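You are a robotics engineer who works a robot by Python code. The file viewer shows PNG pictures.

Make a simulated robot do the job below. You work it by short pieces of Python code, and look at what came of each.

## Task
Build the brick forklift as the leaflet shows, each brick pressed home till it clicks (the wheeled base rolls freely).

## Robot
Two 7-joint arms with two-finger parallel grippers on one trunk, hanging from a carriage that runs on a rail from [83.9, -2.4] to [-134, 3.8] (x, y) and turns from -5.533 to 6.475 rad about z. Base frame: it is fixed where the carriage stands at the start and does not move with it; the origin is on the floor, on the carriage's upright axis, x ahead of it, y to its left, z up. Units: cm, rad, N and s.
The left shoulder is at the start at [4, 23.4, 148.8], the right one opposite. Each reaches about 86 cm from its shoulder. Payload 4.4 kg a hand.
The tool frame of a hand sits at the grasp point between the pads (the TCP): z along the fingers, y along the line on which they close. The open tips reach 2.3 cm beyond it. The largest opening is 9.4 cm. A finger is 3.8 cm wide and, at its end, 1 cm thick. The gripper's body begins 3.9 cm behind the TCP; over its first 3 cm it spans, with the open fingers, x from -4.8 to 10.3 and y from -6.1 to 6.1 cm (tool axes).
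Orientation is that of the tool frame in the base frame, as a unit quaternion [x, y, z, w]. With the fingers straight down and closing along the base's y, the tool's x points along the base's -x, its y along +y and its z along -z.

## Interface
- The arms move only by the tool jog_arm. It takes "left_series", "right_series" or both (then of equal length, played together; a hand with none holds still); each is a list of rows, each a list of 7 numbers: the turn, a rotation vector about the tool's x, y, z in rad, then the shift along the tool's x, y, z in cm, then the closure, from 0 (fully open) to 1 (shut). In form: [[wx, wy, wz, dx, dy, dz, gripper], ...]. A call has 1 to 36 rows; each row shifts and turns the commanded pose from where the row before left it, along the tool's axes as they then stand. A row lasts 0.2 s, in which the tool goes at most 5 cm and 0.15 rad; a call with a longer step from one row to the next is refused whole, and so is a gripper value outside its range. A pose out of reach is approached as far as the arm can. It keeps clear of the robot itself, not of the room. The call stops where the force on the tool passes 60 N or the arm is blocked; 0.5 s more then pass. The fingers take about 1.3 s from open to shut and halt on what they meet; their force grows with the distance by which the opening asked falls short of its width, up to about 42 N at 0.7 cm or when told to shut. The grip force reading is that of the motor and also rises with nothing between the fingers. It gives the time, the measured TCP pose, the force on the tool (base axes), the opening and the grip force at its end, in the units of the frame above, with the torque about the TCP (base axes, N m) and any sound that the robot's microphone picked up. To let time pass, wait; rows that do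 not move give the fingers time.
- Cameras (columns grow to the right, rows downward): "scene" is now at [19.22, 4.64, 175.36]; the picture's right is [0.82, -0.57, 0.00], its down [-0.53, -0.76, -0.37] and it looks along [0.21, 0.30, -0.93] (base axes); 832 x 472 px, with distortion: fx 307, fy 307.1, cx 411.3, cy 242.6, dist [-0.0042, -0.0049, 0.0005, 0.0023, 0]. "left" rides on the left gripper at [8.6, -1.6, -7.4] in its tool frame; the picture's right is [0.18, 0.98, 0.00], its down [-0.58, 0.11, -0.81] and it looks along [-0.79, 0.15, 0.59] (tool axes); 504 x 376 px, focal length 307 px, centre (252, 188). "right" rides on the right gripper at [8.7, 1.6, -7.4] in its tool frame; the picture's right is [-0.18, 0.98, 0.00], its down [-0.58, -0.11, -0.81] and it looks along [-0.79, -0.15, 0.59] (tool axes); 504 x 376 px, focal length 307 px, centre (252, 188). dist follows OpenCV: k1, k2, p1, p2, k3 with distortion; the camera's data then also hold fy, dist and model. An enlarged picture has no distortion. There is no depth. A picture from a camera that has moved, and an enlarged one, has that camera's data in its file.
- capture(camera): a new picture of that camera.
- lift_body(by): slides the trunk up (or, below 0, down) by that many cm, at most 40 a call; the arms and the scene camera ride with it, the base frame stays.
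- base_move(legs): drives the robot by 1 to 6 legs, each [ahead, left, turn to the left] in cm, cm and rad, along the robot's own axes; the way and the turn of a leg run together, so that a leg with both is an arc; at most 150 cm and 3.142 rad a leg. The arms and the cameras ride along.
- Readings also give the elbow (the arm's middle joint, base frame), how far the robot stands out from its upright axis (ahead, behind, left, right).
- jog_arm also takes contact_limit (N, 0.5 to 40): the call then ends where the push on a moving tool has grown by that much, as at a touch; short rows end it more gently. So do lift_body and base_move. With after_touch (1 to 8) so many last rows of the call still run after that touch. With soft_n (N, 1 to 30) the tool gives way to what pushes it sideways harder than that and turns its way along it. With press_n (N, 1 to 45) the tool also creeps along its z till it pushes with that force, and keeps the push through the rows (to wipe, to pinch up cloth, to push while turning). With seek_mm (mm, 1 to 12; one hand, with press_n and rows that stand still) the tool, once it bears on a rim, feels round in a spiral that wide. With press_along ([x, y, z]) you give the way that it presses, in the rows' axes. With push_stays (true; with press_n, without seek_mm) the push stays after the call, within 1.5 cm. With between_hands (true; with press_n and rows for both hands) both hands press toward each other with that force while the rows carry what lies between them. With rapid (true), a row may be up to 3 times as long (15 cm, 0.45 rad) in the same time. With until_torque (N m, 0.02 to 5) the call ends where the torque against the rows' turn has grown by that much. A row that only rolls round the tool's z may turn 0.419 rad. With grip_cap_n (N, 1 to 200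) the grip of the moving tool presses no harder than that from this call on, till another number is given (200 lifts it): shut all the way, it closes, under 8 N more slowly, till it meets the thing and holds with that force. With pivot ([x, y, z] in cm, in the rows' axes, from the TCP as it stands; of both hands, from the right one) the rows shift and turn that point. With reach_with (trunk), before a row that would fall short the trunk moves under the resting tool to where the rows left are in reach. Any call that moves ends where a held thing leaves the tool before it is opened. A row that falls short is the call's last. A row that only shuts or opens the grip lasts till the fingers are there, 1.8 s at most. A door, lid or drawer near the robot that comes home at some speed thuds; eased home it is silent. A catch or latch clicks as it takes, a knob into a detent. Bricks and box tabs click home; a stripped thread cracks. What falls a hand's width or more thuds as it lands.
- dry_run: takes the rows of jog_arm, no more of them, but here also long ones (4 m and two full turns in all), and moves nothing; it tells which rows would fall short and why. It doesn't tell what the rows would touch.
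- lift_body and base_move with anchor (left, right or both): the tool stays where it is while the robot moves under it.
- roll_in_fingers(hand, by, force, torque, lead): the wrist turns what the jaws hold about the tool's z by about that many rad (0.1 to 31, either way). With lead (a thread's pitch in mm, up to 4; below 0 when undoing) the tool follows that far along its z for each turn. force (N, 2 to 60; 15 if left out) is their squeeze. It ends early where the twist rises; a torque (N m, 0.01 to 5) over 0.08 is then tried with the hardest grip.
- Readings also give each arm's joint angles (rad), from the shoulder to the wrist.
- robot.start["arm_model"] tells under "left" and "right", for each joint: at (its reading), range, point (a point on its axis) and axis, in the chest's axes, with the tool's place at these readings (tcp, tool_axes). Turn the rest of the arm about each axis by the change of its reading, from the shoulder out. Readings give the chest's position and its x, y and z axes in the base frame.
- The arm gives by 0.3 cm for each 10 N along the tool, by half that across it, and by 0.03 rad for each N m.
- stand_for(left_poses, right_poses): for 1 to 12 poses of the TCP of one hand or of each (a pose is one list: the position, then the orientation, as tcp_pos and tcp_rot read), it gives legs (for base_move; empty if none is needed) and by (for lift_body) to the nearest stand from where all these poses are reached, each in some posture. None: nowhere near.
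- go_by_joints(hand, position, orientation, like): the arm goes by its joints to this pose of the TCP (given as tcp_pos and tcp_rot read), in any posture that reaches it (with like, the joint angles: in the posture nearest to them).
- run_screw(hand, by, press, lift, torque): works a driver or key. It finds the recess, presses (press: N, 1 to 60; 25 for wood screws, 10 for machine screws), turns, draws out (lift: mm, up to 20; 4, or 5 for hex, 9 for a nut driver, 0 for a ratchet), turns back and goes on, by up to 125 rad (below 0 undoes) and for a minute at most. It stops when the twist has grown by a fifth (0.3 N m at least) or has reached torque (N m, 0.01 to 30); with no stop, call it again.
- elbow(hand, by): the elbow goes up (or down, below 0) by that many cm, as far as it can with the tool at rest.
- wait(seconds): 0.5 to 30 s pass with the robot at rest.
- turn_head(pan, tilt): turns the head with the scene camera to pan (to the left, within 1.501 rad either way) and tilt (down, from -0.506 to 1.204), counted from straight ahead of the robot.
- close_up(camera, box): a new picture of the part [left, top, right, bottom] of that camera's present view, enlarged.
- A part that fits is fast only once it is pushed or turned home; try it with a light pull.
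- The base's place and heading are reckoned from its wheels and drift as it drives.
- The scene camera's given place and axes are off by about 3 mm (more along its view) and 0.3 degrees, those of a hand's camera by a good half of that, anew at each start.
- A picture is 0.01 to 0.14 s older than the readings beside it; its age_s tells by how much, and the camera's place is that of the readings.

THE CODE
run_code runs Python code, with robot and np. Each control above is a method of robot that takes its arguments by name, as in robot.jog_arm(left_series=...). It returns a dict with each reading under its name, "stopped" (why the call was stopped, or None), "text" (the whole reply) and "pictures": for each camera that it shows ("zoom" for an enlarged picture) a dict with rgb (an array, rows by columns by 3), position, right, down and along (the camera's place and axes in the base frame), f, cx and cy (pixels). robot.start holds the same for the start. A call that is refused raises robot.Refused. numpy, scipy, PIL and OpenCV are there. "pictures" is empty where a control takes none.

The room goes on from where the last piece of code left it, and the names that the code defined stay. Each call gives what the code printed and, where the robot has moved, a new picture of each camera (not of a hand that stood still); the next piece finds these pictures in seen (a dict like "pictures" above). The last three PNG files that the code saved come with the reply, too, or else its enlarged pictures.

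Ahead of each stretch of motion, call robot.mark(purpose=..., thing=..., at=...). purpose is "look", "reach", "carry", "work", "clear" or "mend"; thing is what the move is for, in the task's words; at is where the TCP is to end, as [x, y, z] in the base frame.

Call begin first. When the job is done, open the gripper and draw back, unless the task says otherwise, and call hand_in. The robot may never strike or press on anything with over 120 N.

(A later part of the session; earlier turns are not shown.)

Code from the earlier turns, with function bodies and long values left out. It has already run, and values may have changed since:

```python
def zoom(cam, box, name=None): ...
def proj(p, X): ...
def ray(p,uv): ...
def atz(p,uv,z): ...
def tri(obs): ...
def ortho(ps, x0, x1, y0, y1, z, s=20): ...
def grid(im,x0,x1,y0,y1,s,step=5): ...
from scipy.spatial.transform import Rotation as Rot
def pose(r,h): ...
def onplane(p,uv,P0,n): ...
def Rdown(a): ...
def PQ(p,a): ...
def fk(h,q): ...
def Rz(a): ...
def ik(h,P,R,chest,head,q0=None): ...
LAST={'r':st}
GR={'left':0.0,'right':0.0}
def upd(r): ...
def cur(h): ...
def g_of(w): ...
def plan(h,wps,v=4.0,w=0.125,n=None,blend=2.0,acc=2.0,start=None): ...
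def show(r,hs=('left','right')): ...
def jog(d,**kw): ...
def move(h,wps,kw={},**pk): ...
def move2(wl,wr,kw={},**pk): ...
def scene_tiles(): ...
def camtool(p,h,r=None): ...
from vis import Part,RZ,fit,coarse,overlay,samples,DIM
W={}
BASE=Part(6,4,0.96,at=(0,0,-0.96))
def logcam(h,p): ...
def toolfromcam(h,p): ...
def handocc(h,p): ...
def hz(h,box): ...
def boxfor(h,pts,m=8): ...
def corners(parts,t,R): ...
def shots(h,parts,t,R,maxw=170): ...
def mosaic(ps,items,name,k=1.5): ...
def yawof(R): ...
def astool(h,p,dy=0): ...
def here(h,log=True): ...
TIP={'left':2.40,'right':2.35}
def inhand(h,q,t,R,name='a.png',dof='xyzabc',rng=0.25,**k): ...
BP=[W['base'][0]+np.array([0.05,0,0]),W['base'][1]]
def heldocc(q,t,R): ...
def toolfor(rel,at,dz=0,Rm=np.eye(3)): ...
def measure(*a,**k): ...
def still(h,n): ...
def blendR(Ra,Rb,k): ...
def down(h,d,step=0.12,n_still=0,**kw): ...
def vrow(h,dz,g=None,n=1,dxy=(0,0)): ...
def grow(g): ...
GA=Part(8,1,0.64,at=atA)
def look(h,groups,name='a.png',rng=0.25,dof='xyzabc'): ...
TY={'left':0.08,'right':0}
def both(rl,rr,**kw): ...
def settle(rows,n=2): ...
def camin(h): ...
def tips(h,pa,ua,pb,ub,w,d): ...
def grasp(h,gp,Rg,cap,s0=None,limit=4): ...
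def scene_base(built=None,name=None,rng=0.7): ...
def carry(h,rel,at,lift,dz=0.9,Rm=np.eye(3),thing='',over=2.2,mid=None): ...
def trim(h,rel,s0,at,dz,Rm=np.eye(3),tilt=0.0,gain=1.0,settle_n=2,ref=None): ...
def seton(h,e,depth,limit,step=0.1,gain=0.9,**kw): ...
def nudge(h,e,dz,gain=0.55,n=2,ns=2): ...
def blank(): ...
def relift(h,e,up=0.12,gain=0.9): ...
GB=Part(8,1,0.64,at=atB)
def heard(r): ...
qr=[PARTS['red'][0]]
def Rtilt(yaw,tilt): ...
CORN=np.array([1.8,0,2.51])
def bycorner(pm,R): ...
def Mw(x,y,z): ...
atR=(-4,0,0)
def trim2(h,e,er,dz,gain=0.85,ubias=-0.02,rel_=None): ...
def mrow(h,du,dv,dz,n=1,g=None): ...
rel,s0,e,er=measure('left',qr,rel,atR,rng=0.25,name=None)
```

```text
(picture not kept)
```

```python
import io,contextlib
def quiet(f,*a,**k):
    with contextlib.redirect_stdout(io.StringIO()): return f(*a,**k)
print(LAST['r']['chest position'],LAST['r']['robot x, y, heading'],LAST['r']['left_joint angles'])
for i in range(3):
    r=upd(robot.wait(seconds=0.5))
    rel,s0,e,er=quiet(measure,'left',qr,rel,atR,rng=0.25,name=None)
    print(r['clock'],e,er,r['left_tcp_pos'],r['chest position'],r['robot x, y, heading'],r['left_joint angles'])
blank()
```

```text
[50.03, -1.5, 148.83] [50.28, -1.38, 1.506] [0.421, -0.192, -0.798, 0.991, 0.171, -1.421, 0.426]
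77.4 [-0.115  0.172  0.534] [-0.151  0.037 -0.1  ] [60.44, 41.81, 92.43] [50.03, -1.5, 148.83] [50.28, -1.38, 1.506] [0.421, -0.192, -0.798, 0.991, 0.171, -1.421, 0.426]
77.9 [-0.114  0.169  0.533] [-0.111  0.034 -0.136] [60.44, 41.81, 92.43] [50.03, -1.5, 148.83] [50.28, -1.38, 1.506] [0.421, -0.192, -0.798, 0.991, 0.171, -1.421, 0.426]
78.4 [-0.116  0.17   0.539] [-0.039  0.113 -0.17 ] [60.44, 41.82, 92.43] [50.03, -1.5, 148.83] [50.28, -1.38, 1.506] [0.421, -0.192, -0.798, 0.991, 0.171, -1.421, 0.426]
at 78 s; pictures: scene, z.png
```

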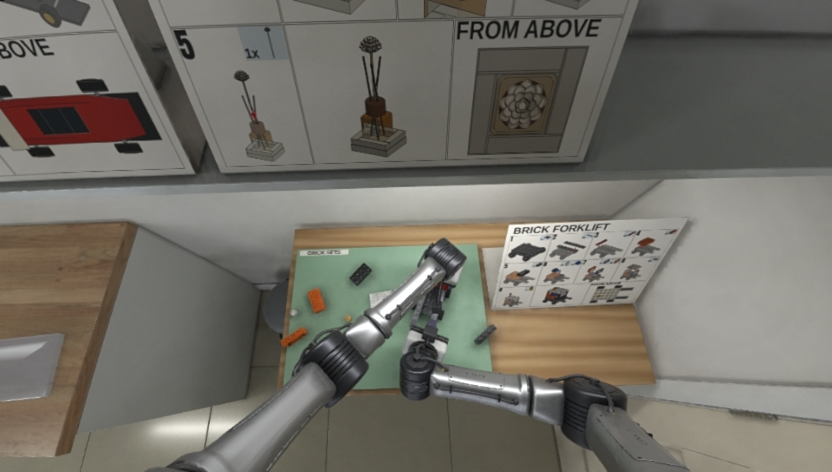

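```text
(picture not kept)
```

```python
r=jog({'left':mrow('left',0.11,-0.10,-0.06,4)+still('left',3)})
rel,s0,e,er=measure('left',qr,rel,atR,rng=0.25,name=None);blank()
```

```text
t 79.9 stopped: None
left [60.38 41.85 92.33] yaw 246.17 z [-0.002  0.003 -1.   ] F [1.1, -0.4, -0.6] T [0.0, -0.01, -0.02] open 6.29 gf 25.0
  >> left joints allow a turn about the tool's z of: [3.84, 0.0]
fit [59.699 40.669 89.593] yaw 246.05 up [-0.003  0.011  1.   ] n 514/527 mad 0.0054
fit [58.14  36.963 89.191] yaw 246.17 up [-0.004  0.01   1.   ] n 449/449 mad 0.0054
in hand [1.369 0.104 2.786] [0.355 0.581 0.157]
offset from seat (u,v,z) [-0.017 -0.068  0.433] deg [-0.092 -0.066 -0.115]
at 80 s; pictures: scene, z.png
```

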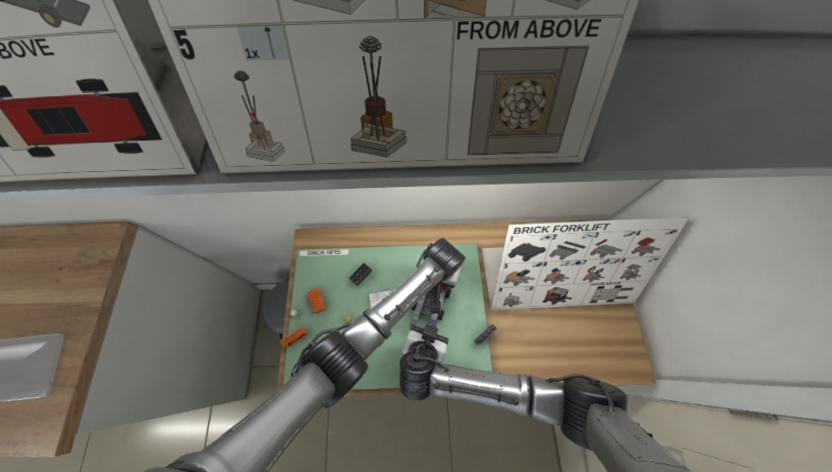

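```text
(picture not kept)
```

```python
robot.mark(purpose='work',thing='red 1x4 plate',at=list(map(float,toolfor(rel,atR)[0])))
r=jog({'left':mrow('left',0,0.02,-0.25,3)+still('left',2)})
rel,s0,e,er=measure('left',qr,rel,atR,rng=0.25,name=None);blank()
```

```text
t 81.0 stopped: None
left [60.35 41.91 92.27] yaw 246.17 z [-0.003  0.005 -1.   ] F [-2.0, 1.4, 2.2] T [-0.01, 0.06, -0.08] open 6.29 gf 25.5
  >> left joints allow a turn about the tool's z of: [3.84, 0.0]
fit [59.781 40.651 89.525] yaw 245.93 up [0.001 0.009 1.   ] n 487/502 mad 0.0048
fit [58.141 36.978 89.233] yaw 245.88 up [-0.002  0.007  1.   ] n 450/454 mad 0.0055
in hand [1.371 0.105 2.783] [0.487 0.661 0.261]
offset from seat (u,v,z) [-0.02  -0.003  0.316] deg [-0.07  -0.173  0.046]
at 81 s; pictures: scene, z.png
```

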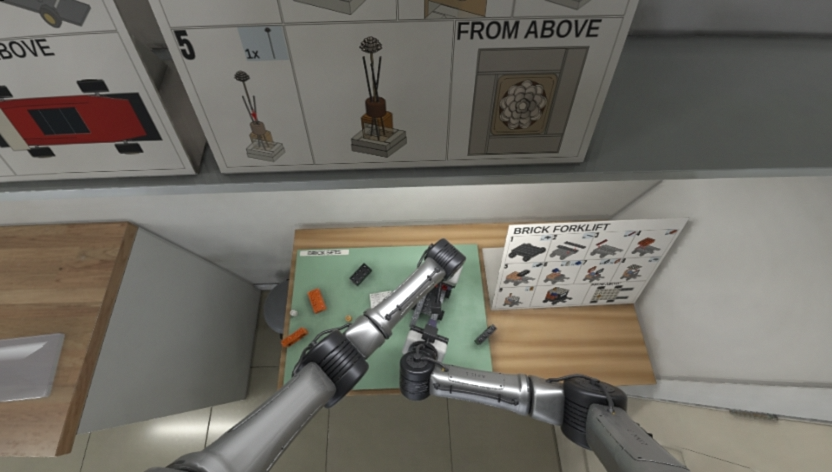

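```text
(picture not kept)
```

```python
r=down('left',0.7,0.14,n_still=1)
rel,s0,e,er=measure('left',qr,rel,atR,rng=0.45,name=None)
p=zoom('right',[200,0,420,125],'a.png')
```

```text
t 82.3 stopped: None
left [60.57 42.1  91.73] yaw 246.08 z [-0.007  0.003 -1.   ] F [-3.2, 0.9, 12.0] T [-0.13, 0.23, -0.05] open 6.29 gf 26.0
  >> left joints allow a turn about the tool's z of: [3.84, 0.0]
  >> heard: click
fit [59.779 40.793 89.07 ] yaw 245.75 up [0.006 0.02  1.   ] n 261/274 mad 0.0051
fit [58.129 37.133 89.148] yaw 245.68 up [0.002 0.017 1.   ] n 436/440 mad 0.0055
in hand [1.382 0.104 2.769] [0.479 1.181 0.285]
offset from seat (u,v,z) [-0.015 -0.003 -0.014] deg [-0.168 -0.277  0.07 ]
at 83 s; pictures: scene, left, a.png
```

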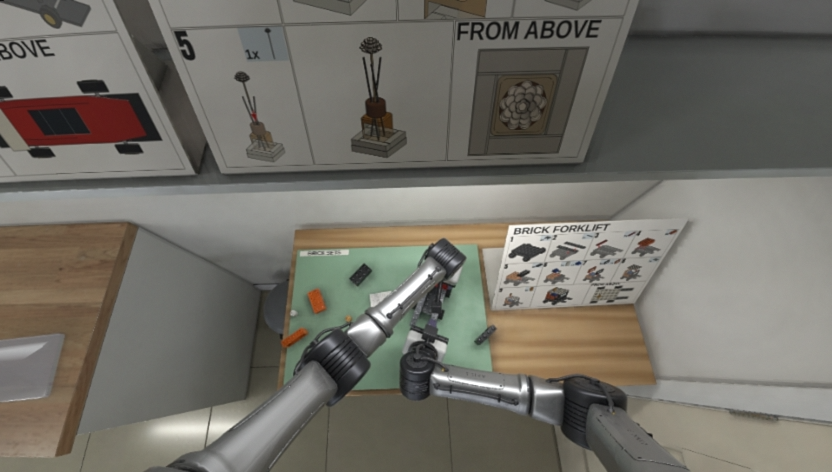

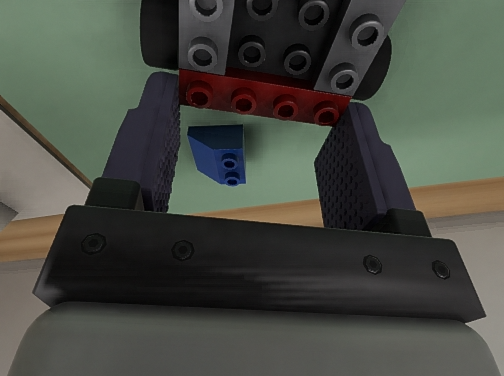

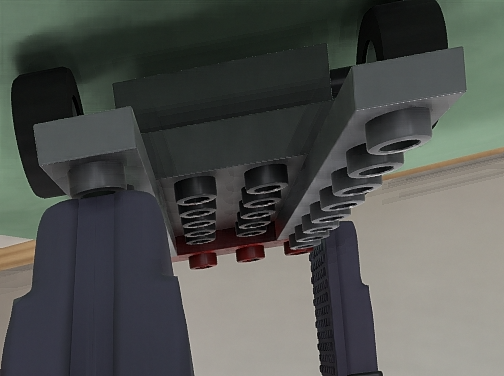

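```python
RED=Part(1,4,0.64,at=atR);BUILT=[BASE,GA,GB,RED]
def release(h,unload,w,thing):
    t,R=cur(h);robot.mark(purpose='clear',thing=thing,at=[float(t[0]),float(t[1]),float(t[2]+3)])
    return jog({h:vrow(h,unload)+grow(g_of(w))})
def refit(h,q,t,R,rng=0.35,name=None,dof='xyzc'):
    ps=shots(h,q,t,R);a,b=coarse(q,t,R,ps,rng=rng,dzs=(-.1,0,.1));a,b,_=fit(q,a,b,ps,dof)
    if name: mosaic(ps,[(q,a,b)],name,1)
    return a,b
def gpose(h,t,R,tipz,dx=0):
    Rg=Rdown(yawof(R));g=t+RZ(yawof(R))@np.array([dx,0,0])-Rg@np.array([0,TY[h],0]);g[2]=t[2]+TIP[h]+tipz;return g,Rg
TY['left']=0.1
r=release('left',0.3,7.6,'red 1x4 plate')
qo=[Part(2,4,1.92)];t1,R1=np.array([25.45,38.55,85.9]),RZ(201.8)
g,Rg=gpose('left',t1,R1,0.65)
robot.mark(purpose='reach',thing='first orange 2x4 brick',at=list(map(float,g)))
s0=here('left')
r=jog({'left':settle(plan('left',[(s0[0]+(0,0,3.0),s0[1],None),(Mw(-4.5,-10,6.5),Rdown(228),None),(g+(1.2,0.2,4.2),Rg,None),(g+(0,0,2.3),Rg,None)],start=s0,acc=2.5))})
t1,R1=refit('left',qo,t1,R1,name='a.png')
```

```text
t 83.4 stopped: None
left [60.35 41.86 91.64] yaw 246.01 z [-0.006  0.001 -1.   ] F [-0.6, 0.9, -0.6] T [-0.02, -0.02, 0.0] open 7.59 gf 0.1
  >> left joints allow a turn about the tool's z of: [3.84, 0.0]
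t 86.6 stopped: None
left [25.14 38.31 91.25] yaw 201.90 z [ 0.004  0.001 -1.   ] F [-0.9, 0.1, 0.3] T [-0.04, 0.02, 0.02] open 7.59 gf 0.1
  >> left joints allow a turn about the tool's z of: [3.316, -3.84]
fit [25.337 38.533 85.817] yaw 201.85 up [0. 0. 1.] n 674/702 mad 0.0068
at 87 s; pictures: scene, left, a.png
```

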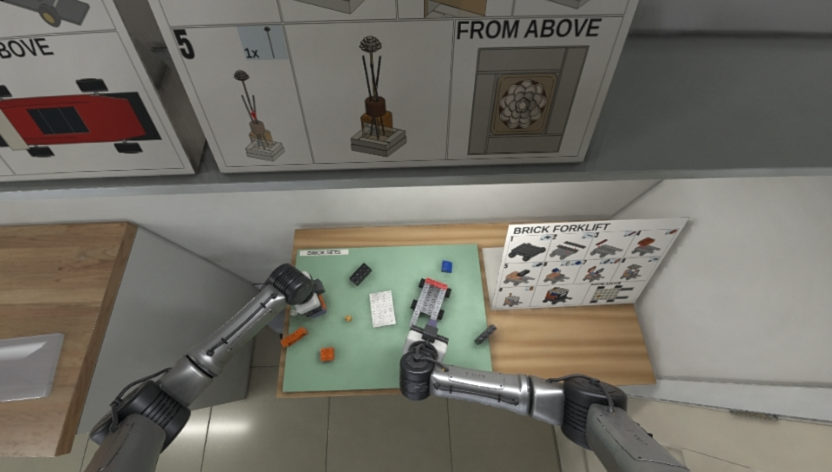

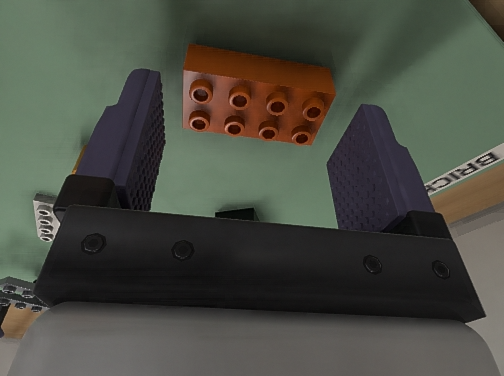

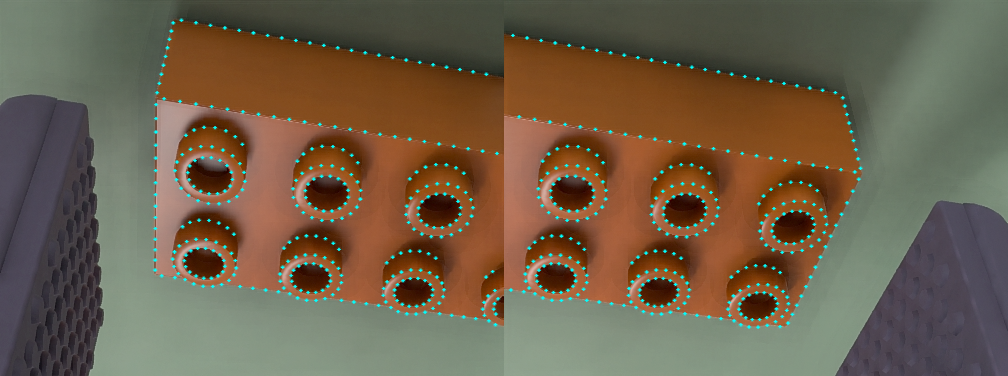

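```python
g,Rg=gpose('left',t1,R1,0.6,-0.5)
assert grasp('left',g,Rg,32)
rel,_=inhand('left',qo,t1,R1,name=None,dof='xyzc')
sr,_=look('right',[],name=None,rng=0.5);print('corner',BP[1].T@(sr[0]+sr[1]@CORN-BP[0]))
BP[1]=RZ(yawof(BP[1]));BP[0]=BP[0]+(0,0.1,-0.05)
at1=(-3.2,0,0.64)
r=carry('left',rel,at1,5.5,dz=0.85,thing='first orange 2x4 brick',mid=[(Mw(-4.5,-10,7.3),Rdown(235),None)])
rel,s0,e,er=measure('left',qo,rel,at1,rng=0.4)
```

```text
t 88.2 stopped: None
left [26.09 38.77 89.06] yaw 202.01 z [-0.002  0.002 -1.   ] F [0.3, 1.0, -0.1] T [-0.05, 0.01, 0.02] open 7.59 gf 0.0
  >> left joints allow a turn about the tool's z of: [3.316, -3.84]
t 89.5 stopped: None
left [26.08 38.78 89.06] yaw 202.01 z [-0.002  0.002 -1.   ] F [0.7, -0.4, 0.8] T [0.0, -0.01, 0.02] open 6.24 gf 28.1
  >> left joints allow a turn about the tool's z of: [3.316, -3.84]
fit [25.407 38.619 85.971] yaw 201.90 up [0. 0. 1.] n 449/456 mad 0.0067
in hand [0.734 0.104 3.184] [ 0.194 -0.082  0.051]
fit [58.096 36.821 89.477] yaw 245.30 up [0.001 0.003 1.   ] n 1478/1561 mad 0.0081
tip in model frame [7.452 2.487 2.407]
corner [8.79  2.49  1.202]
t 93.4 stopped: None
left [59.85 40.57 94.13] yaw 245.25 z [-0.004 -0.    -1.   ] F [0.0, -1.1, -0.1] T [0.0, 0.01, 0.05] open 6.24 gf 28.7
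  >> left joints allow a turn about the tool's z of: [4.014, -0.175]
fit [59.422 39.716 90.875] yaw 245.17 up [-0.003  0.001  1.   ] n 596/608 mad 0.0062
fit [58.119 36.934 89.128] yaw 245.71 up [-0.006  0.008  1.   ] n 256/260 mad 0.0066
in hand [0.741 0.094 3.174] [ 0.357 -0.241  0.169]
offset from seat (u,v,z) [0.136 0.059 1.119] deg [-0.367  0.287 -0.54 ]
at 93 s; pictures: scene, left, a.png
```

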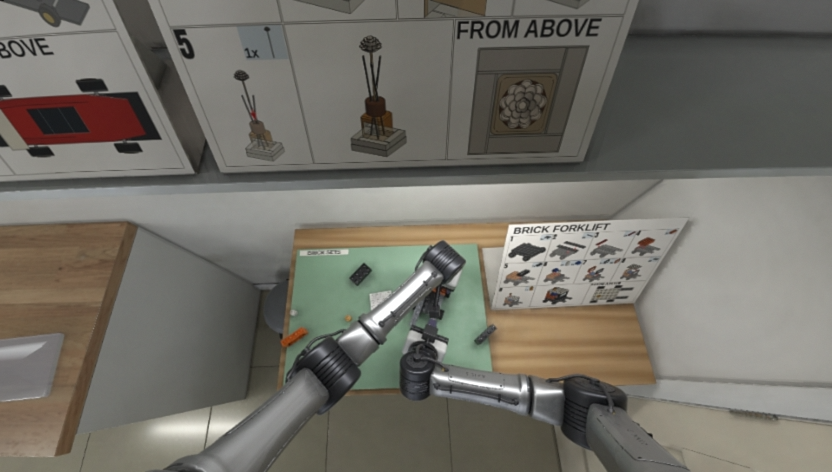

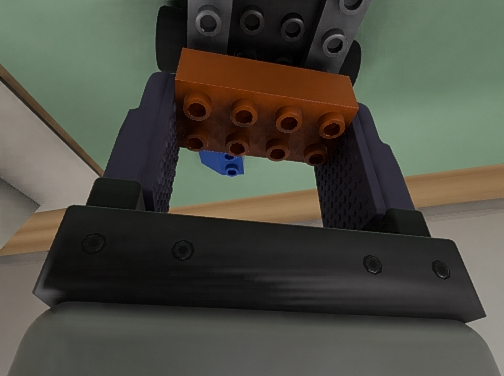

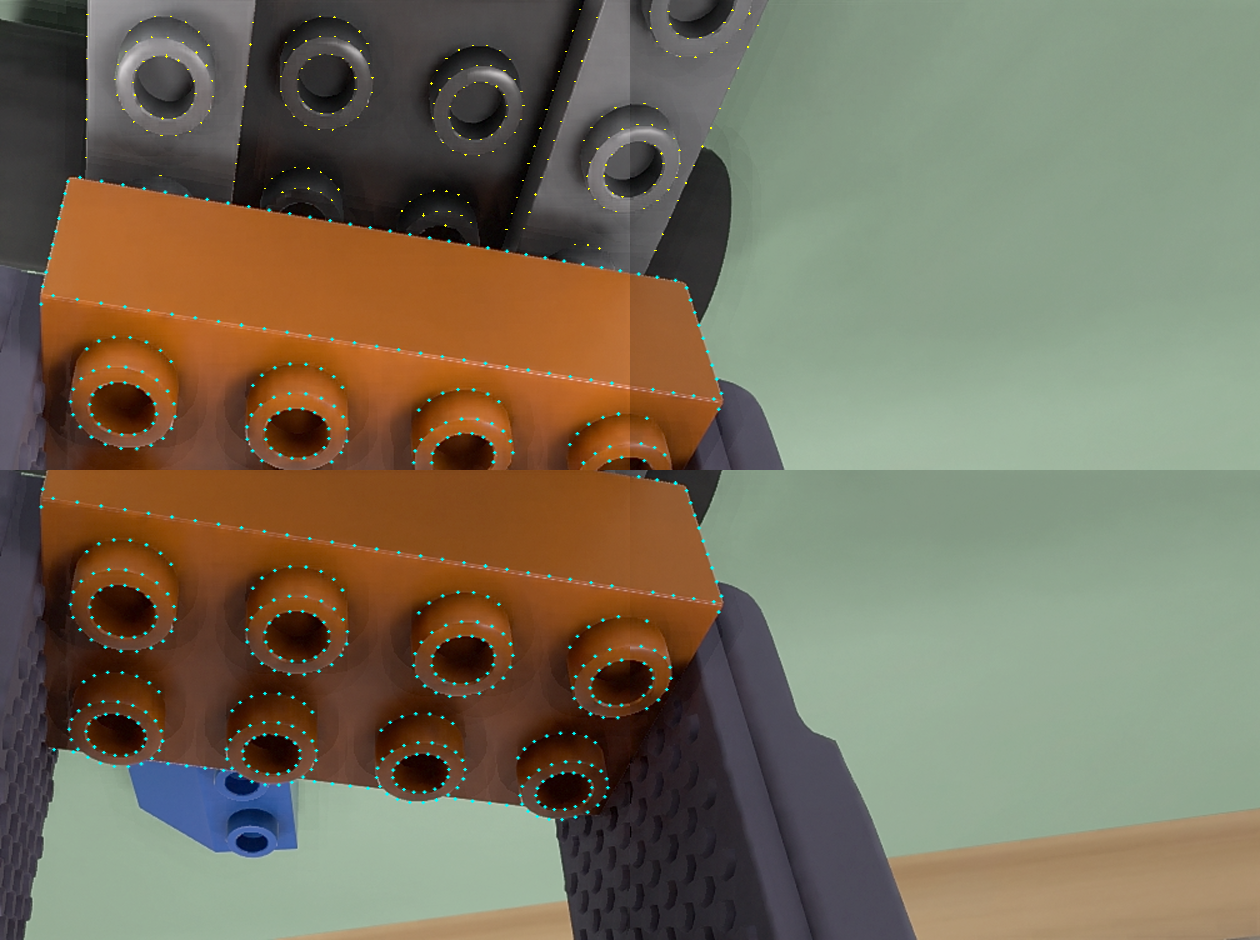

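```python
def meas(h,q,at,Rm=np.eye(3),rng=0.25,**k):
    global rel,s0,e,er
    f=io.StringIO()
    with contextlib.redirect_stdout(f): rel,s0,e,er=measure(h,q,rel,at,Rm,rng=rng,**{'name':None,**k})
    mads=[float(l.split('mad')[1]) for l in f.getvalue().split('\n') if 'mad' in l];ns=[l.split(' n ')[1].split()[0] for l in f.getvalue().split('\n') if 'mad' in l]
    print('  e',e,'deg',er,'mad',mads,ns,'inhand',rel[0]);assert max(mads)<0.0125,'poor fit'
def qjog(d,**kw):
    r=quiet(jog,d,**kw);h=list(d)[0];print('  t',r['clock'],'F',r[h+'_wrist_force'],'T',r[h+'_torque'],r['stopped'] or '','CLICK' if heard(r) else '');return r
def align(h,q,at,Rm=np.eye(3),zh=0.48,tu=0.05,tv=0.075,ub=-0.015,n=4,**k):
    for i in range(n):
        if e[2]<zh+0.1 and abs(e[0]-ub)<tu and abs(e[1])<tv and abs(er[2])<0.6: return True
        big=np.hypot(e[0],e[1])>0.2
        ee=e.copy()
        if abs(ee[0]-ub)<0.025: ee[0]=ub
        if abs(ee[1])<0.03: ee[1]=0
        quiet(trim2,h,ee,er,zh,gain=0.75 if big else 0.55,ubias=ub);meas(h,q,at,Rm,**k)
    return e[2]<zh+0.1 and abs(e[0]-ub)<tu and abs(e[1])<tv
def enter(h,q,at,Rm=np.eye(3),to=0.17,**k):
    r=qjog({h:mrow(h,0,-0.3*e[1],to-e[2],3)+still(h,2)});meas(h,q,at,Rm,**k);return e[2]<0.345
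if align('left',qo,at1):
    robot.mark(purpose='work',thing='first orange 2x4 brick',at=list(map(float,toolfor(rel,at1)[0])))
    print(enter('left',qo,at1))
blank()
```

```text
e [0.039 0.013 0.553] deg [-0.323  0.493 -0.08 ] mad [0.0065, 0.0052] ['600/608', '244/247'] inhand [0.741 0.095 3.172]
  e [0.042 0.013 0.467] deg [-0.25   0.399 -0.047] mad [0.0062, 0.0056] ['601/608', '245/250'] inhand [0.742 0.096 3.173]
  e [0.042 0.02  0.469] deg [-0.212  0.428 -0.066] mad [0.0062, 0.0056] ['598/608', '245/248'] inhand [0.743 0.095 3.172]
  e [-0.021  0.005  0.379] deg [-0.198  0.423 -0.108] mad [0.006, 0.0053] ['600/608', '244/249'] inhand [0.742 0.096 3.173]
  t 98.3 F [-0.3, -0.6, 5.2] T [-0.04, 0.01, 0.0]  
  e [-0.032  0.001  0.327] deg [-0.315  0.475 -0.044] mad [0.0063, 0.0055] ['452/456', '250/255'] inhand [0.733 0.099 3.177]
True
at 98 s; pictures: scene, left, z.png
```

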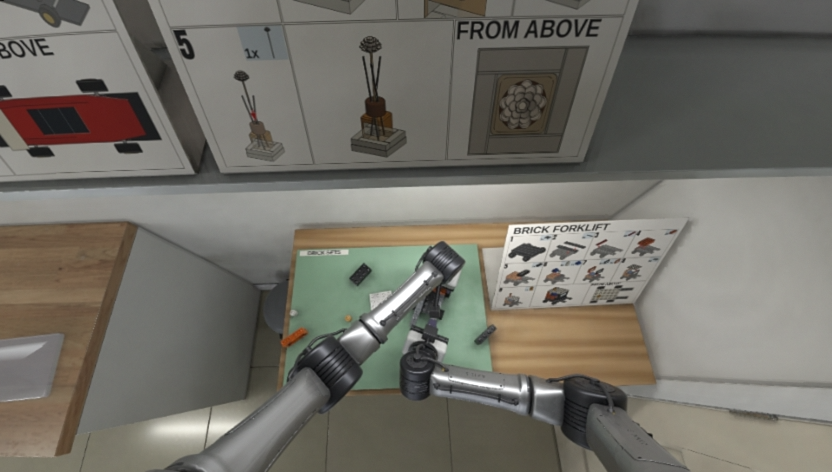

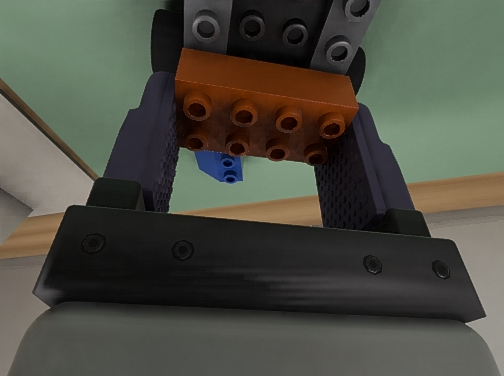

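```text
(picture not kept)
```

```python
def press(h,q,at,d,Rm=np.eye(3),more=0.3,fmax=38,**k):
    r=qjog({h:vrow(h,-d,None,int(np.ceil(d/0.15)))+still(h,1)});c=heard(r);meas(h,q,at,Rm,rng=0.5,**k)
    while not c and r[h+'_wrist_force'][2]<fmax-more*33 and e[2]<0.36:
        r=qjog({h:vrow(h,-more,None,2)+still(h,1)});c=heard(r);meas(h,q,at,Rm,rng=0.4,**k)
    return c,r[h+'_wrist_force'][2]
c,F=press('left',qo,at1,0.65);print(c,F)
p=zoom('right',[200,0,420,135],'a.png')
```

```text
t 99.7 F [-2.4, 1.2, 12.1] T [-0.06, 0.13, -0.02]  
  e [-0.023  0.005  0.161] deg [-0.335  0.919 -0.125] mad [0.006, 0.0056] ['600/609', '241/244'] inhand [0.743 0.097 3.171]
  t 100.4 F [-2.6, -0.6, 18.6] T [-0.17, 0.06, -0.01]  CLICK
  e [-0.027  0.004  0.009] deg [-0.098  0.66  -0.112] mad [0.0059, 0.0053] ['597/608', '250/251'] inhand [0.744 0.097 3.17 ]
True 18.6
at 101 s; pictures: scene, left, a.png
```

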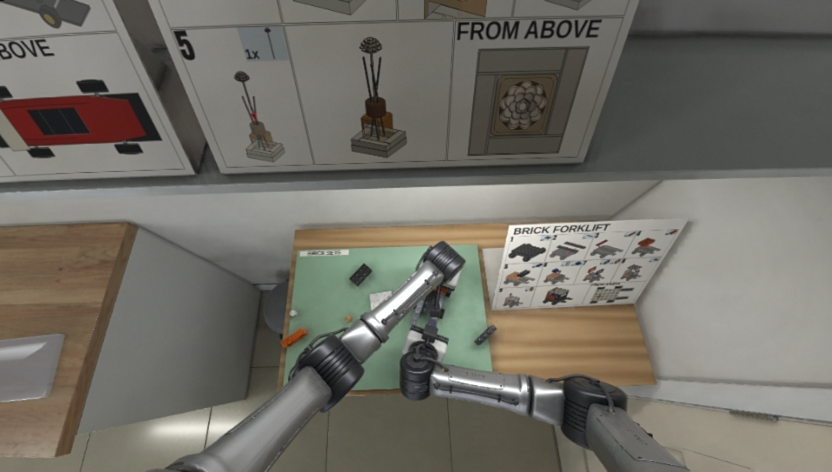

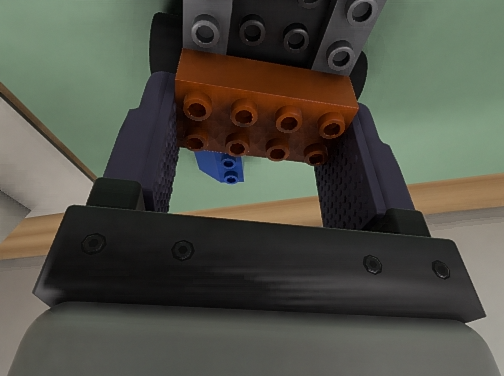

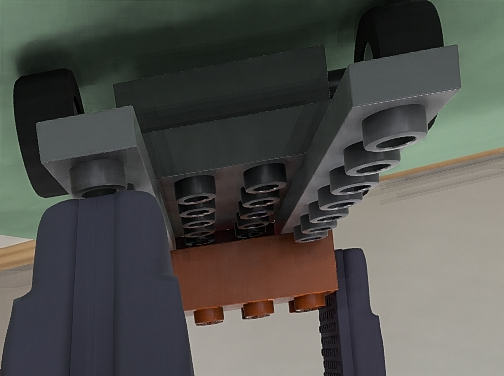

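```python
O1=Part(2,4,1.92,at=at1);BUILT=[BASE,GA,GB,RED,O1]
r=release('left',0.5,7.6,'first orange 2x4 brick')
tK,RK=W['black'][0]+(0.3,0.45,0.05),RZ(315.9);gK,RgK=gpose('left',tK,RK,0.65,0.6)
t2,R2=W['or2'][0]+(0.05,0.4,0.12),RZ(252.8);g2,Rg2=gpose('right',t2,R2,0.65,0.6)
sl=here('left');sr=here('right')
rl=settle(plan('left',[(sl[0]+(0,0,3.2),sl[1],None),(Mw(-5,-8,7.3),Rdown(250),None),(gK+(1.2,0,4.2),RgK,None),(gK+(0,0,2.3),RgK,None)],start=sl,acc=2.5))
Ra=Rtilt(247,30)
rr=settle(plan('right',[(sr[0]+(-0.3,-0.8,1.8),sr[1],None),(sr[0]+(2,-4,2.5),Ra,g_of(3)),(g2+(-0.6,0.8,4.2),Rg2,g_of(7.6)),(g2+(0,0,2.3),Rg2,None)],start=sr,acc=2.5))
print(robot.dry_run(left_series=rl)['text'],robot.dry_run(right_series=rr)['text'],len(rl),len(rr))
robot.mark(purpose='reach',thing='second orange 2x4 brick',at=list(map(float,g2)))
r=both([[0,0,0,0,0,0,GR['left']]]*2+rl,rr)
t2,R2=refit('right',qo,t2,R2,name='a.png');tK,RK=refit('left',qo,tK,RK,name='b.png')
```

```text
t 101.6 stopped: None
left [59.88 40.72 92.62] yaw 245.76 z [-0.004 -0.    -1.   ] F [0.6, -0.1, -0.4] T [0.01, 0.03, -0.02] open 7.64 gf 0.1
  >> left joints allow a turn about the tool's z of: [4.014, -0.175]
every row is in reach every row is in reach 18 12
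t 105.6 stopped: None
left [38.65 45.34 91.56] yaw 316.06 z [ 0.    -0.004 -1.   ] F [-0.1, -0.2, -0.1] T [0.01, -0.01, 0.02] open 7.64 gf 0.0
right [65.94 14.93 91.15] yaw 252.59 z [ 0.003 -0.    -1.   ] F [-0.1, 0.4, -1.0] T [-0.02, -0.04, -0.01] open 7.63 gf 0.0
  >> left joints allow a turn about the tool's z of: [4.887, -1.047]
  >> right joints allow a turn about the tool's z of: [2.618, -5.411]
fit [65.839 15.36  86.039] yaw 252.84 up [0. 0. 1.] n 445/470 mad 0.0067
fit [37.853 45.35  86.025] yaw 316.05 up [0. 0. 1.] n 468/474 mad 0.0070
at 106 s; pictures: scene, right, left, a.png, b.png
```

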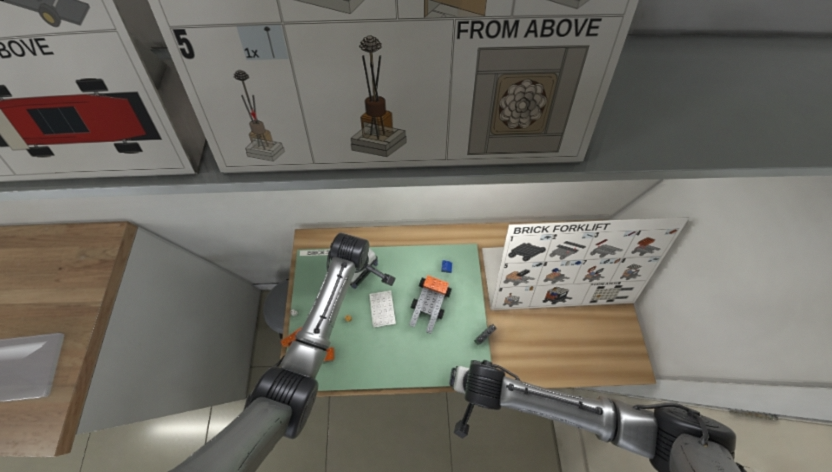

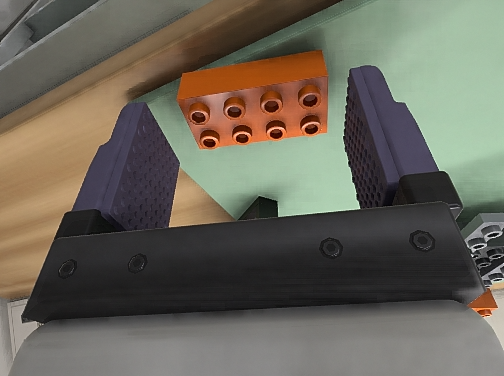

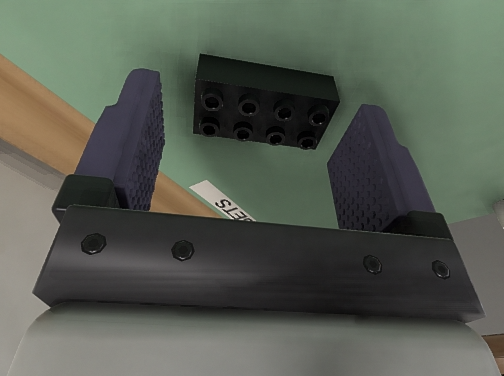

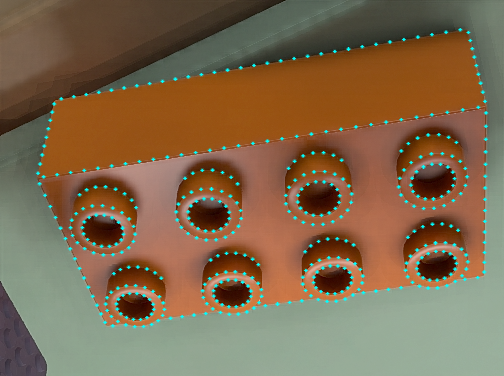

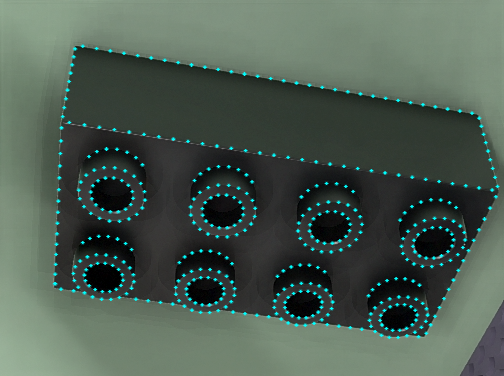

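```python
g2,Rg2=gpose('right',t2,R2,0.6,0.6)
assert grasp('right',g2,Rg2,32)
rel,_=inhand('right',qo,t2,R2,name=None,dof='xyzc')
SOFF=np.array([0.05,0.45,0]);tb,Rb=scene_base();BP[0],BP[1]=tb+(0,0,0.1),Rb
at2=(0,0,0.64)
def carry(h,rel,at,lift,dz=0.9,Rm=np.eye(3),thing='',over=2.2,mid=None,uoff=0.0,dirn=None):
    s0=here(h);pt,Rt=toolfor(rel,np.array(at)+(uoff,0,0),dz,Rm)
    robot.mark(purpose='carry',thing=thing,at=list(map(float,toolfor(rel,at,0,Rm)[0])))
    d=(s0[0]-pt)*(1,1,0);d/=np.linalg.norm(d)
    if dirn is not None: d=BP[1]@np.array([*dirn,0.])
    wps=[(s0[0]+(0,0,lift),s0[1],None)]+(mid or [])+[(pt+0.8*d+(0,0,over),Rt,None)]
    rows=plan(h,wps+[(pt+(0,0,0.5),Rt,None)],start=s0,acc=2.5)
    rows+=plan(h,[(pt,Rt,None)],start=(pt+(0,0,0.5),Rt),n=2)
    return jog({h:settle(rows,3)})
r=carry('right',rel,at2,5.6,dz=0.85,thing='second orange 2x4 brick',uoff=0.55)
meas('right',qo,at2,rng=0.4,name='a.png')
```

```text
t 107.2 stopped: None
right [65.63 14.75 89.06] yaw 252.59 z [ 0.003 -0.    -1.   ] F [-0.2, 0.5, -0.2] T [0.01, 0.0, 0.0] open 7.63 gf 0.1
  >> right joints allow a turn about the tool's z of: [2.618, -5.411]
t 108.5 stopped: None
right [65.72 14.82 89.01] yaw 252.75 z [-0.004  0.002 -1.   ] F [-0.1, -0.2, 0.2] T [0.0, -0.01, -0.02] open 6.25 gf 28.3
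  >> right joints allow a turn about the tool's z of: [2.618, -5.411]
fit [65.999 15.51  85.907] yaw 252.86 up [0. 0. 1.] n 436/439 mad 0.0064
in hand [-0.618 -0.021  3.041] [ 0.275 -0.133 -0.145]
fit [58.206 36.697 89.16 ] yaw 245.51 up [0. 0. 1.] n 1311/1423 mad 0.0143
t 111.6 stopped: None
right [57.68 36.05 93.98] yaw 245.60 z [ 0.  0. -1.] F [0.8, -0.3, 0.0] T [0.02, -0.02, -0.02] open 6.25 gf 28.2
  >> right joints allow a turn about the tool's z of: [2.269, -5.236]
  e [ 0.487 -0.06   1.022] deg [0.515 0.096 0.016] mad [0.0048, 0.0069] ['433/440', '609/620'] inhand [-0.612 -0.03   3.044]
at 112 s; pictures: scene, right, a.png
```

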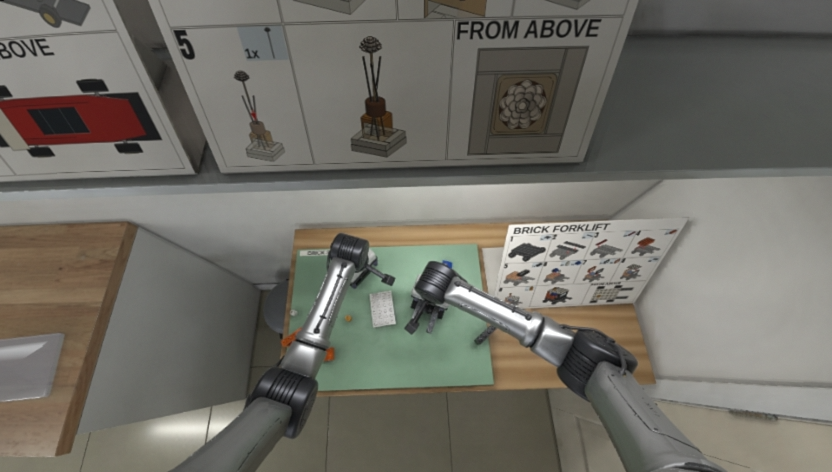

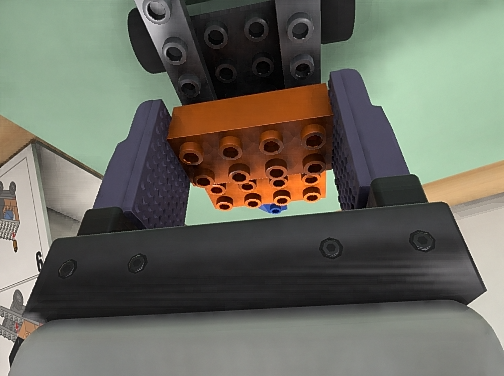

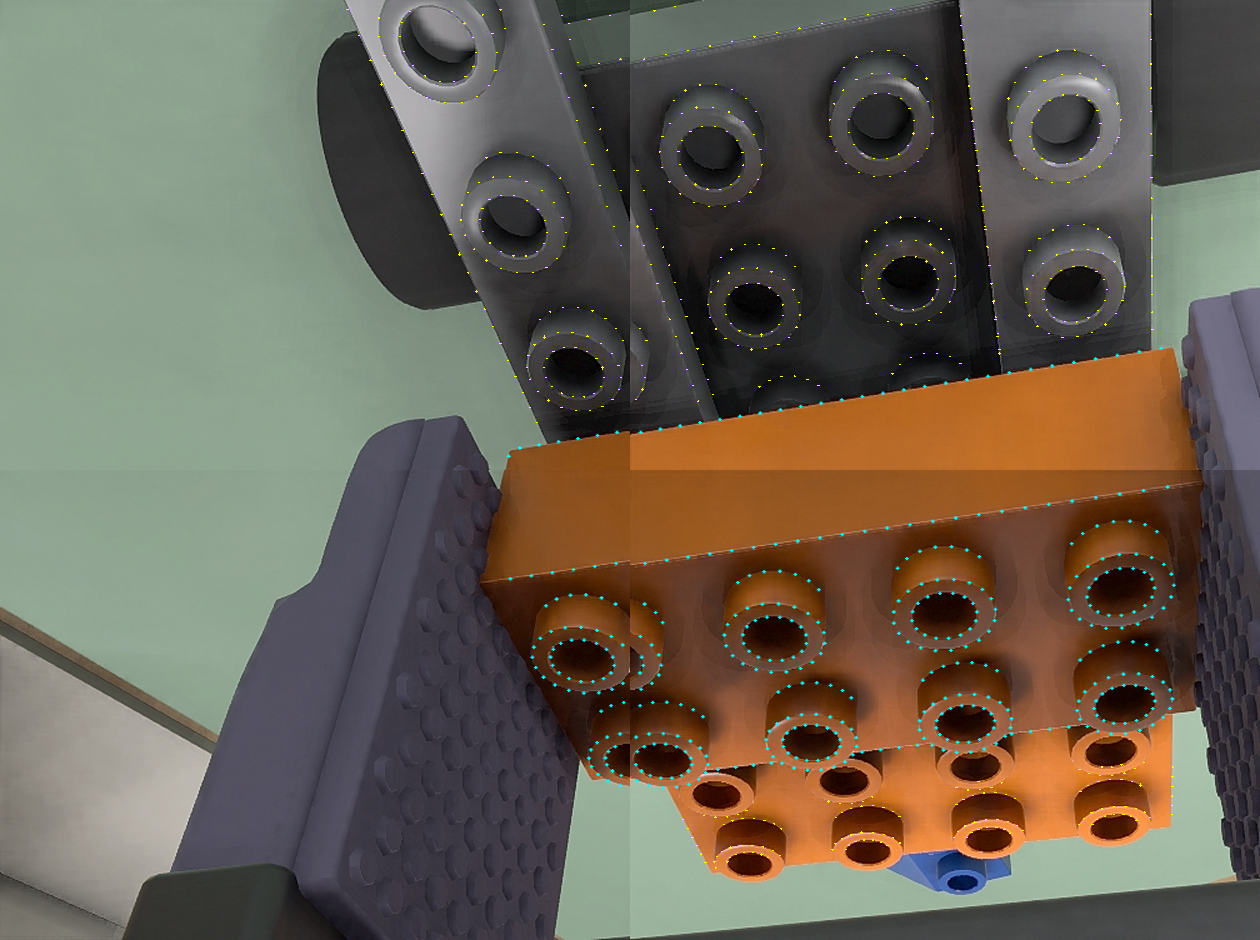

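```python
quiet(trim2,'right',e,er,0.5,gain=0.97,ubias=-0.03);meas('right',qo,at2)
if align('right',qo,at2,tu=0.06,n=3):
    robot.mark(purpose='work',thing='second orange 2x4 brick',at=list(map(float,toolfor(rel,at2)[0])))
    if enter('right',qo,at2,to=0.2):
        c,F=press('right',qo,at2,0.6);print(c,F)
blank()
```

```text
e [0.181 0.066 0.564] deg [ 0.514  0.127 -0.025] mad [0.0054, 0.0061] ['404/411', '571/587'] inhand [-0.608 -0.03   3.042]
  e [0.087 0.036 0.561] deg [ 0.545  0.093 -0.021] mad [0.0052, 0.0061] ['403/408', '574/584'] inhand [-0.608 -0.031  3.043]
  e [0.042 0.008 0.388] deg [ 0.334  0.32  -0.019] mad [0.0051, 0.0067] ['404/408', '569/582'] inhand [-0.608 -0.03   3.042]
  t 116.0 F [1.1, -0.6, 4.9] T [0.14, 0.04, -0.03]  
  e [0.042 0.007 0.377] deg [ 0.162  0.448 -0.055] mad [0.0051, 0.0065] ['407/414', '566/579'] inhand [-0.607 -0.03   3.044]
at 116 s; pictures: scene, right, z.png
```

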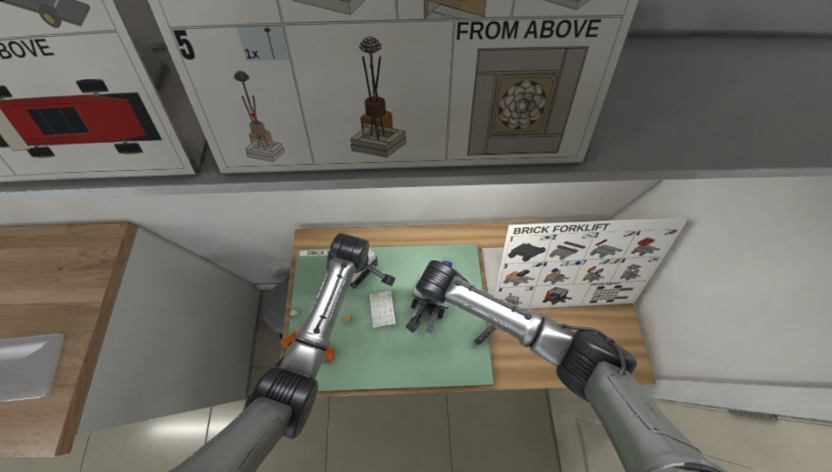

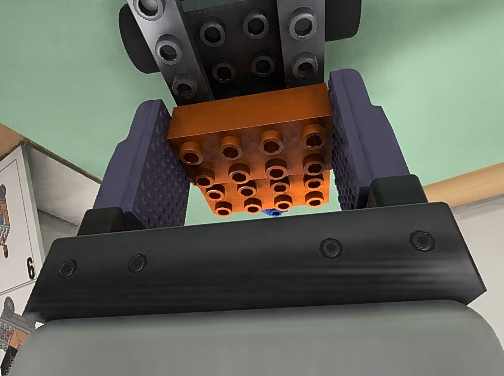

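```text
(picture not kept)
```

```python
print(BP[0])
r=qjog({'right':mrow('right',0,0,0.27)+mrow('right',-0.09,0,0,3)+still('right',2)});meas('right',qo,at2);print(BP[0])
if e[0]<0.015 and e[0]>-0.08 and abs(e[1])<0.075:
    if enter('right',qo,at2,to=0.2):
        c,F=press('right',qo,at2,0.6);print(c,F)
blank()
```

```text
[58.223 37.089 89.308]
  t 117.3 F [-0.3, 0.5, 0.1] T [0.03, 0.0, 0.0]  
  e [-0.002  0.003  0.475] deg [ 0.414  0.204 -0.046] mad [0.0054, 0.0059] ['403/411', '567/578'] inhand [-0.608 -0.03   3.042]
[58.225 36.991 89.198]
  t 118.4 F [-0.6, 1.6, 3.2] T [-0.01, 0.0, 0.02]  
  e [-0.048  0.006  0.292] deg [ 0.372  0.207 -0.144] mad [0.0054, 0.0066] ['413/418', '576/584'] inhand [-0.607 -0.031  3.045]
  t 119.5 F [2.4, -1.4, 10.4] T [0.04, -0.09, 0.0]  
  e [-0.054  0.01  -0.006] deg [ 0.665  0.429 -0.197] mad [0.0051, 0.0062] ['518/520', '762/773'] inhand [-0.612 -0.035  3.046]
  t 120.2 F [4.9, -2.6, 18.0] T [0.02, 0.07, -0.01]  CLICK
  e [-0.047  0.006 -0.023] deg [ 0.393  0.284 -0.205] mad [0.0056, 0.0066] ['417/418', '608/614'] inhand [-0.605 -0.035  3.045]
True 18.0
at 120 s; pictures: scene, right, z.png
```

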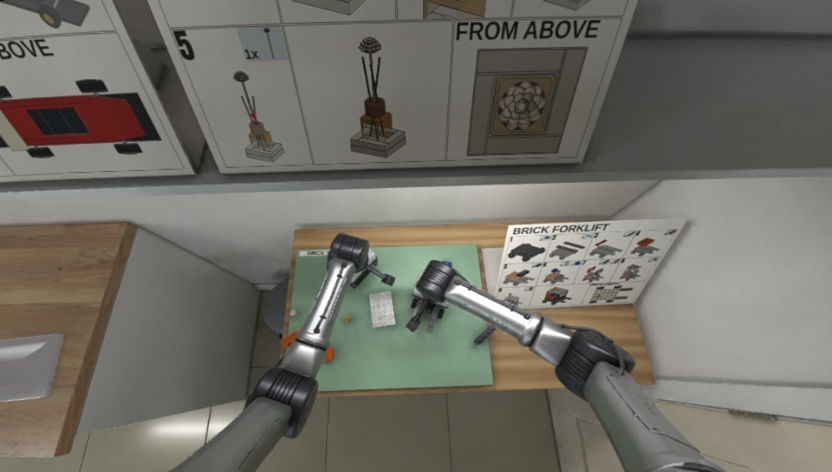

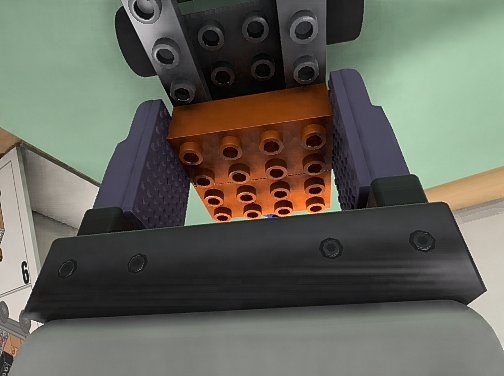

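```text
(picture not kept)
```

```python
O2=Part(2,4,1.92,at=at2);BUILT=[BASE,GA,GB,RED,O1,O2]
r=release('right',0.5,7.6,'second orange 2x4 brick')
sl=here('left');sr=here('right')
gK,RgK=gpose('left',tK,RK,0.6,0.6)
robot.mark(purpose='reach',thing='black 2x4 brick',at=list(map(float,gK)))
rr=plan('right',[(sr[0]+(0,0,3.6),sr[1],None),((74,28,97.5),Rdown(295),g_of(4.6))],start=sr,acc=2.5)
rl=plan('left',[(gK,RgK,None)],start=sl,v=0.6)
r=both(rl,settle(rr,1))
r=jog({'left':grow(1.0)+[[0,0,0,0,0,0,1.0]]},grip_cap_n=32)
rel,_=inhand('left',qo,tK,RK,name=None,dof='xyzc')
SOFF=np.array([0.05,0.42,0]);tb,Rb=scene_base(name='a.png');BP[0],BP[1]=tb,Rb
```

```text
t 121.3 stopped: None
right [57.95 36.52 92.76] yaw 245.50 z [-0.001  0.009 -1.   ] F [0.7, -0.3, -1.0] T [0.01, 0.03, 0.01] open 7.67 gf 0.0
  >> right joints allow a turn about the tool's z of: [2.269, -5.061]
t 123.9 stopped: None
left [38.22 45.28 89.18] yaw 315.95 z [-0.01  -0.003 -1.   ] F [-0.9, -0.2, -0.1] T [0.0, 0.0, 0.01] open 7.64 gf 0.0
right [74.13 27.95 97.47] yaw 294.91 z [-0.006 -0.001 -1.   ] F [-0.2, 0.5, 0.1] T [-0.03, 0.0, 0.01] open 4.65 gf 0.0
  >> left joints allow a turn about the tool's z of: [4.887, -1.222]
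  >> right joints allow a turn about the tool's z of: [3.665, -4.363]
t 125.3 stopped: None
left [38.23 45.26 89.17] yaw 315.95 z [-0.01  -0.003 -1.   ] F [-0.6, 0.0, 0.2] T [-0.01, 0.02, 0.0] open 6.26 gf 27.9
  >> left joints allow a turn about the tool's z of: [4.887, -1.222]
fit [37.803 45.411 85.833] yaw 316.26 up [0. 0. 1.] n 437/442 mad 0.0066
in hand [-0.578  0.105  3.284] [ 0.328  0.109 -0.18 ]
fit [58.239 36.779 89.16 ] yaw 245.70 up [0. 0. 1.] n 1329/1453 mad 0.0138
at 125 s; pictures: scene, right, left, a.png
```

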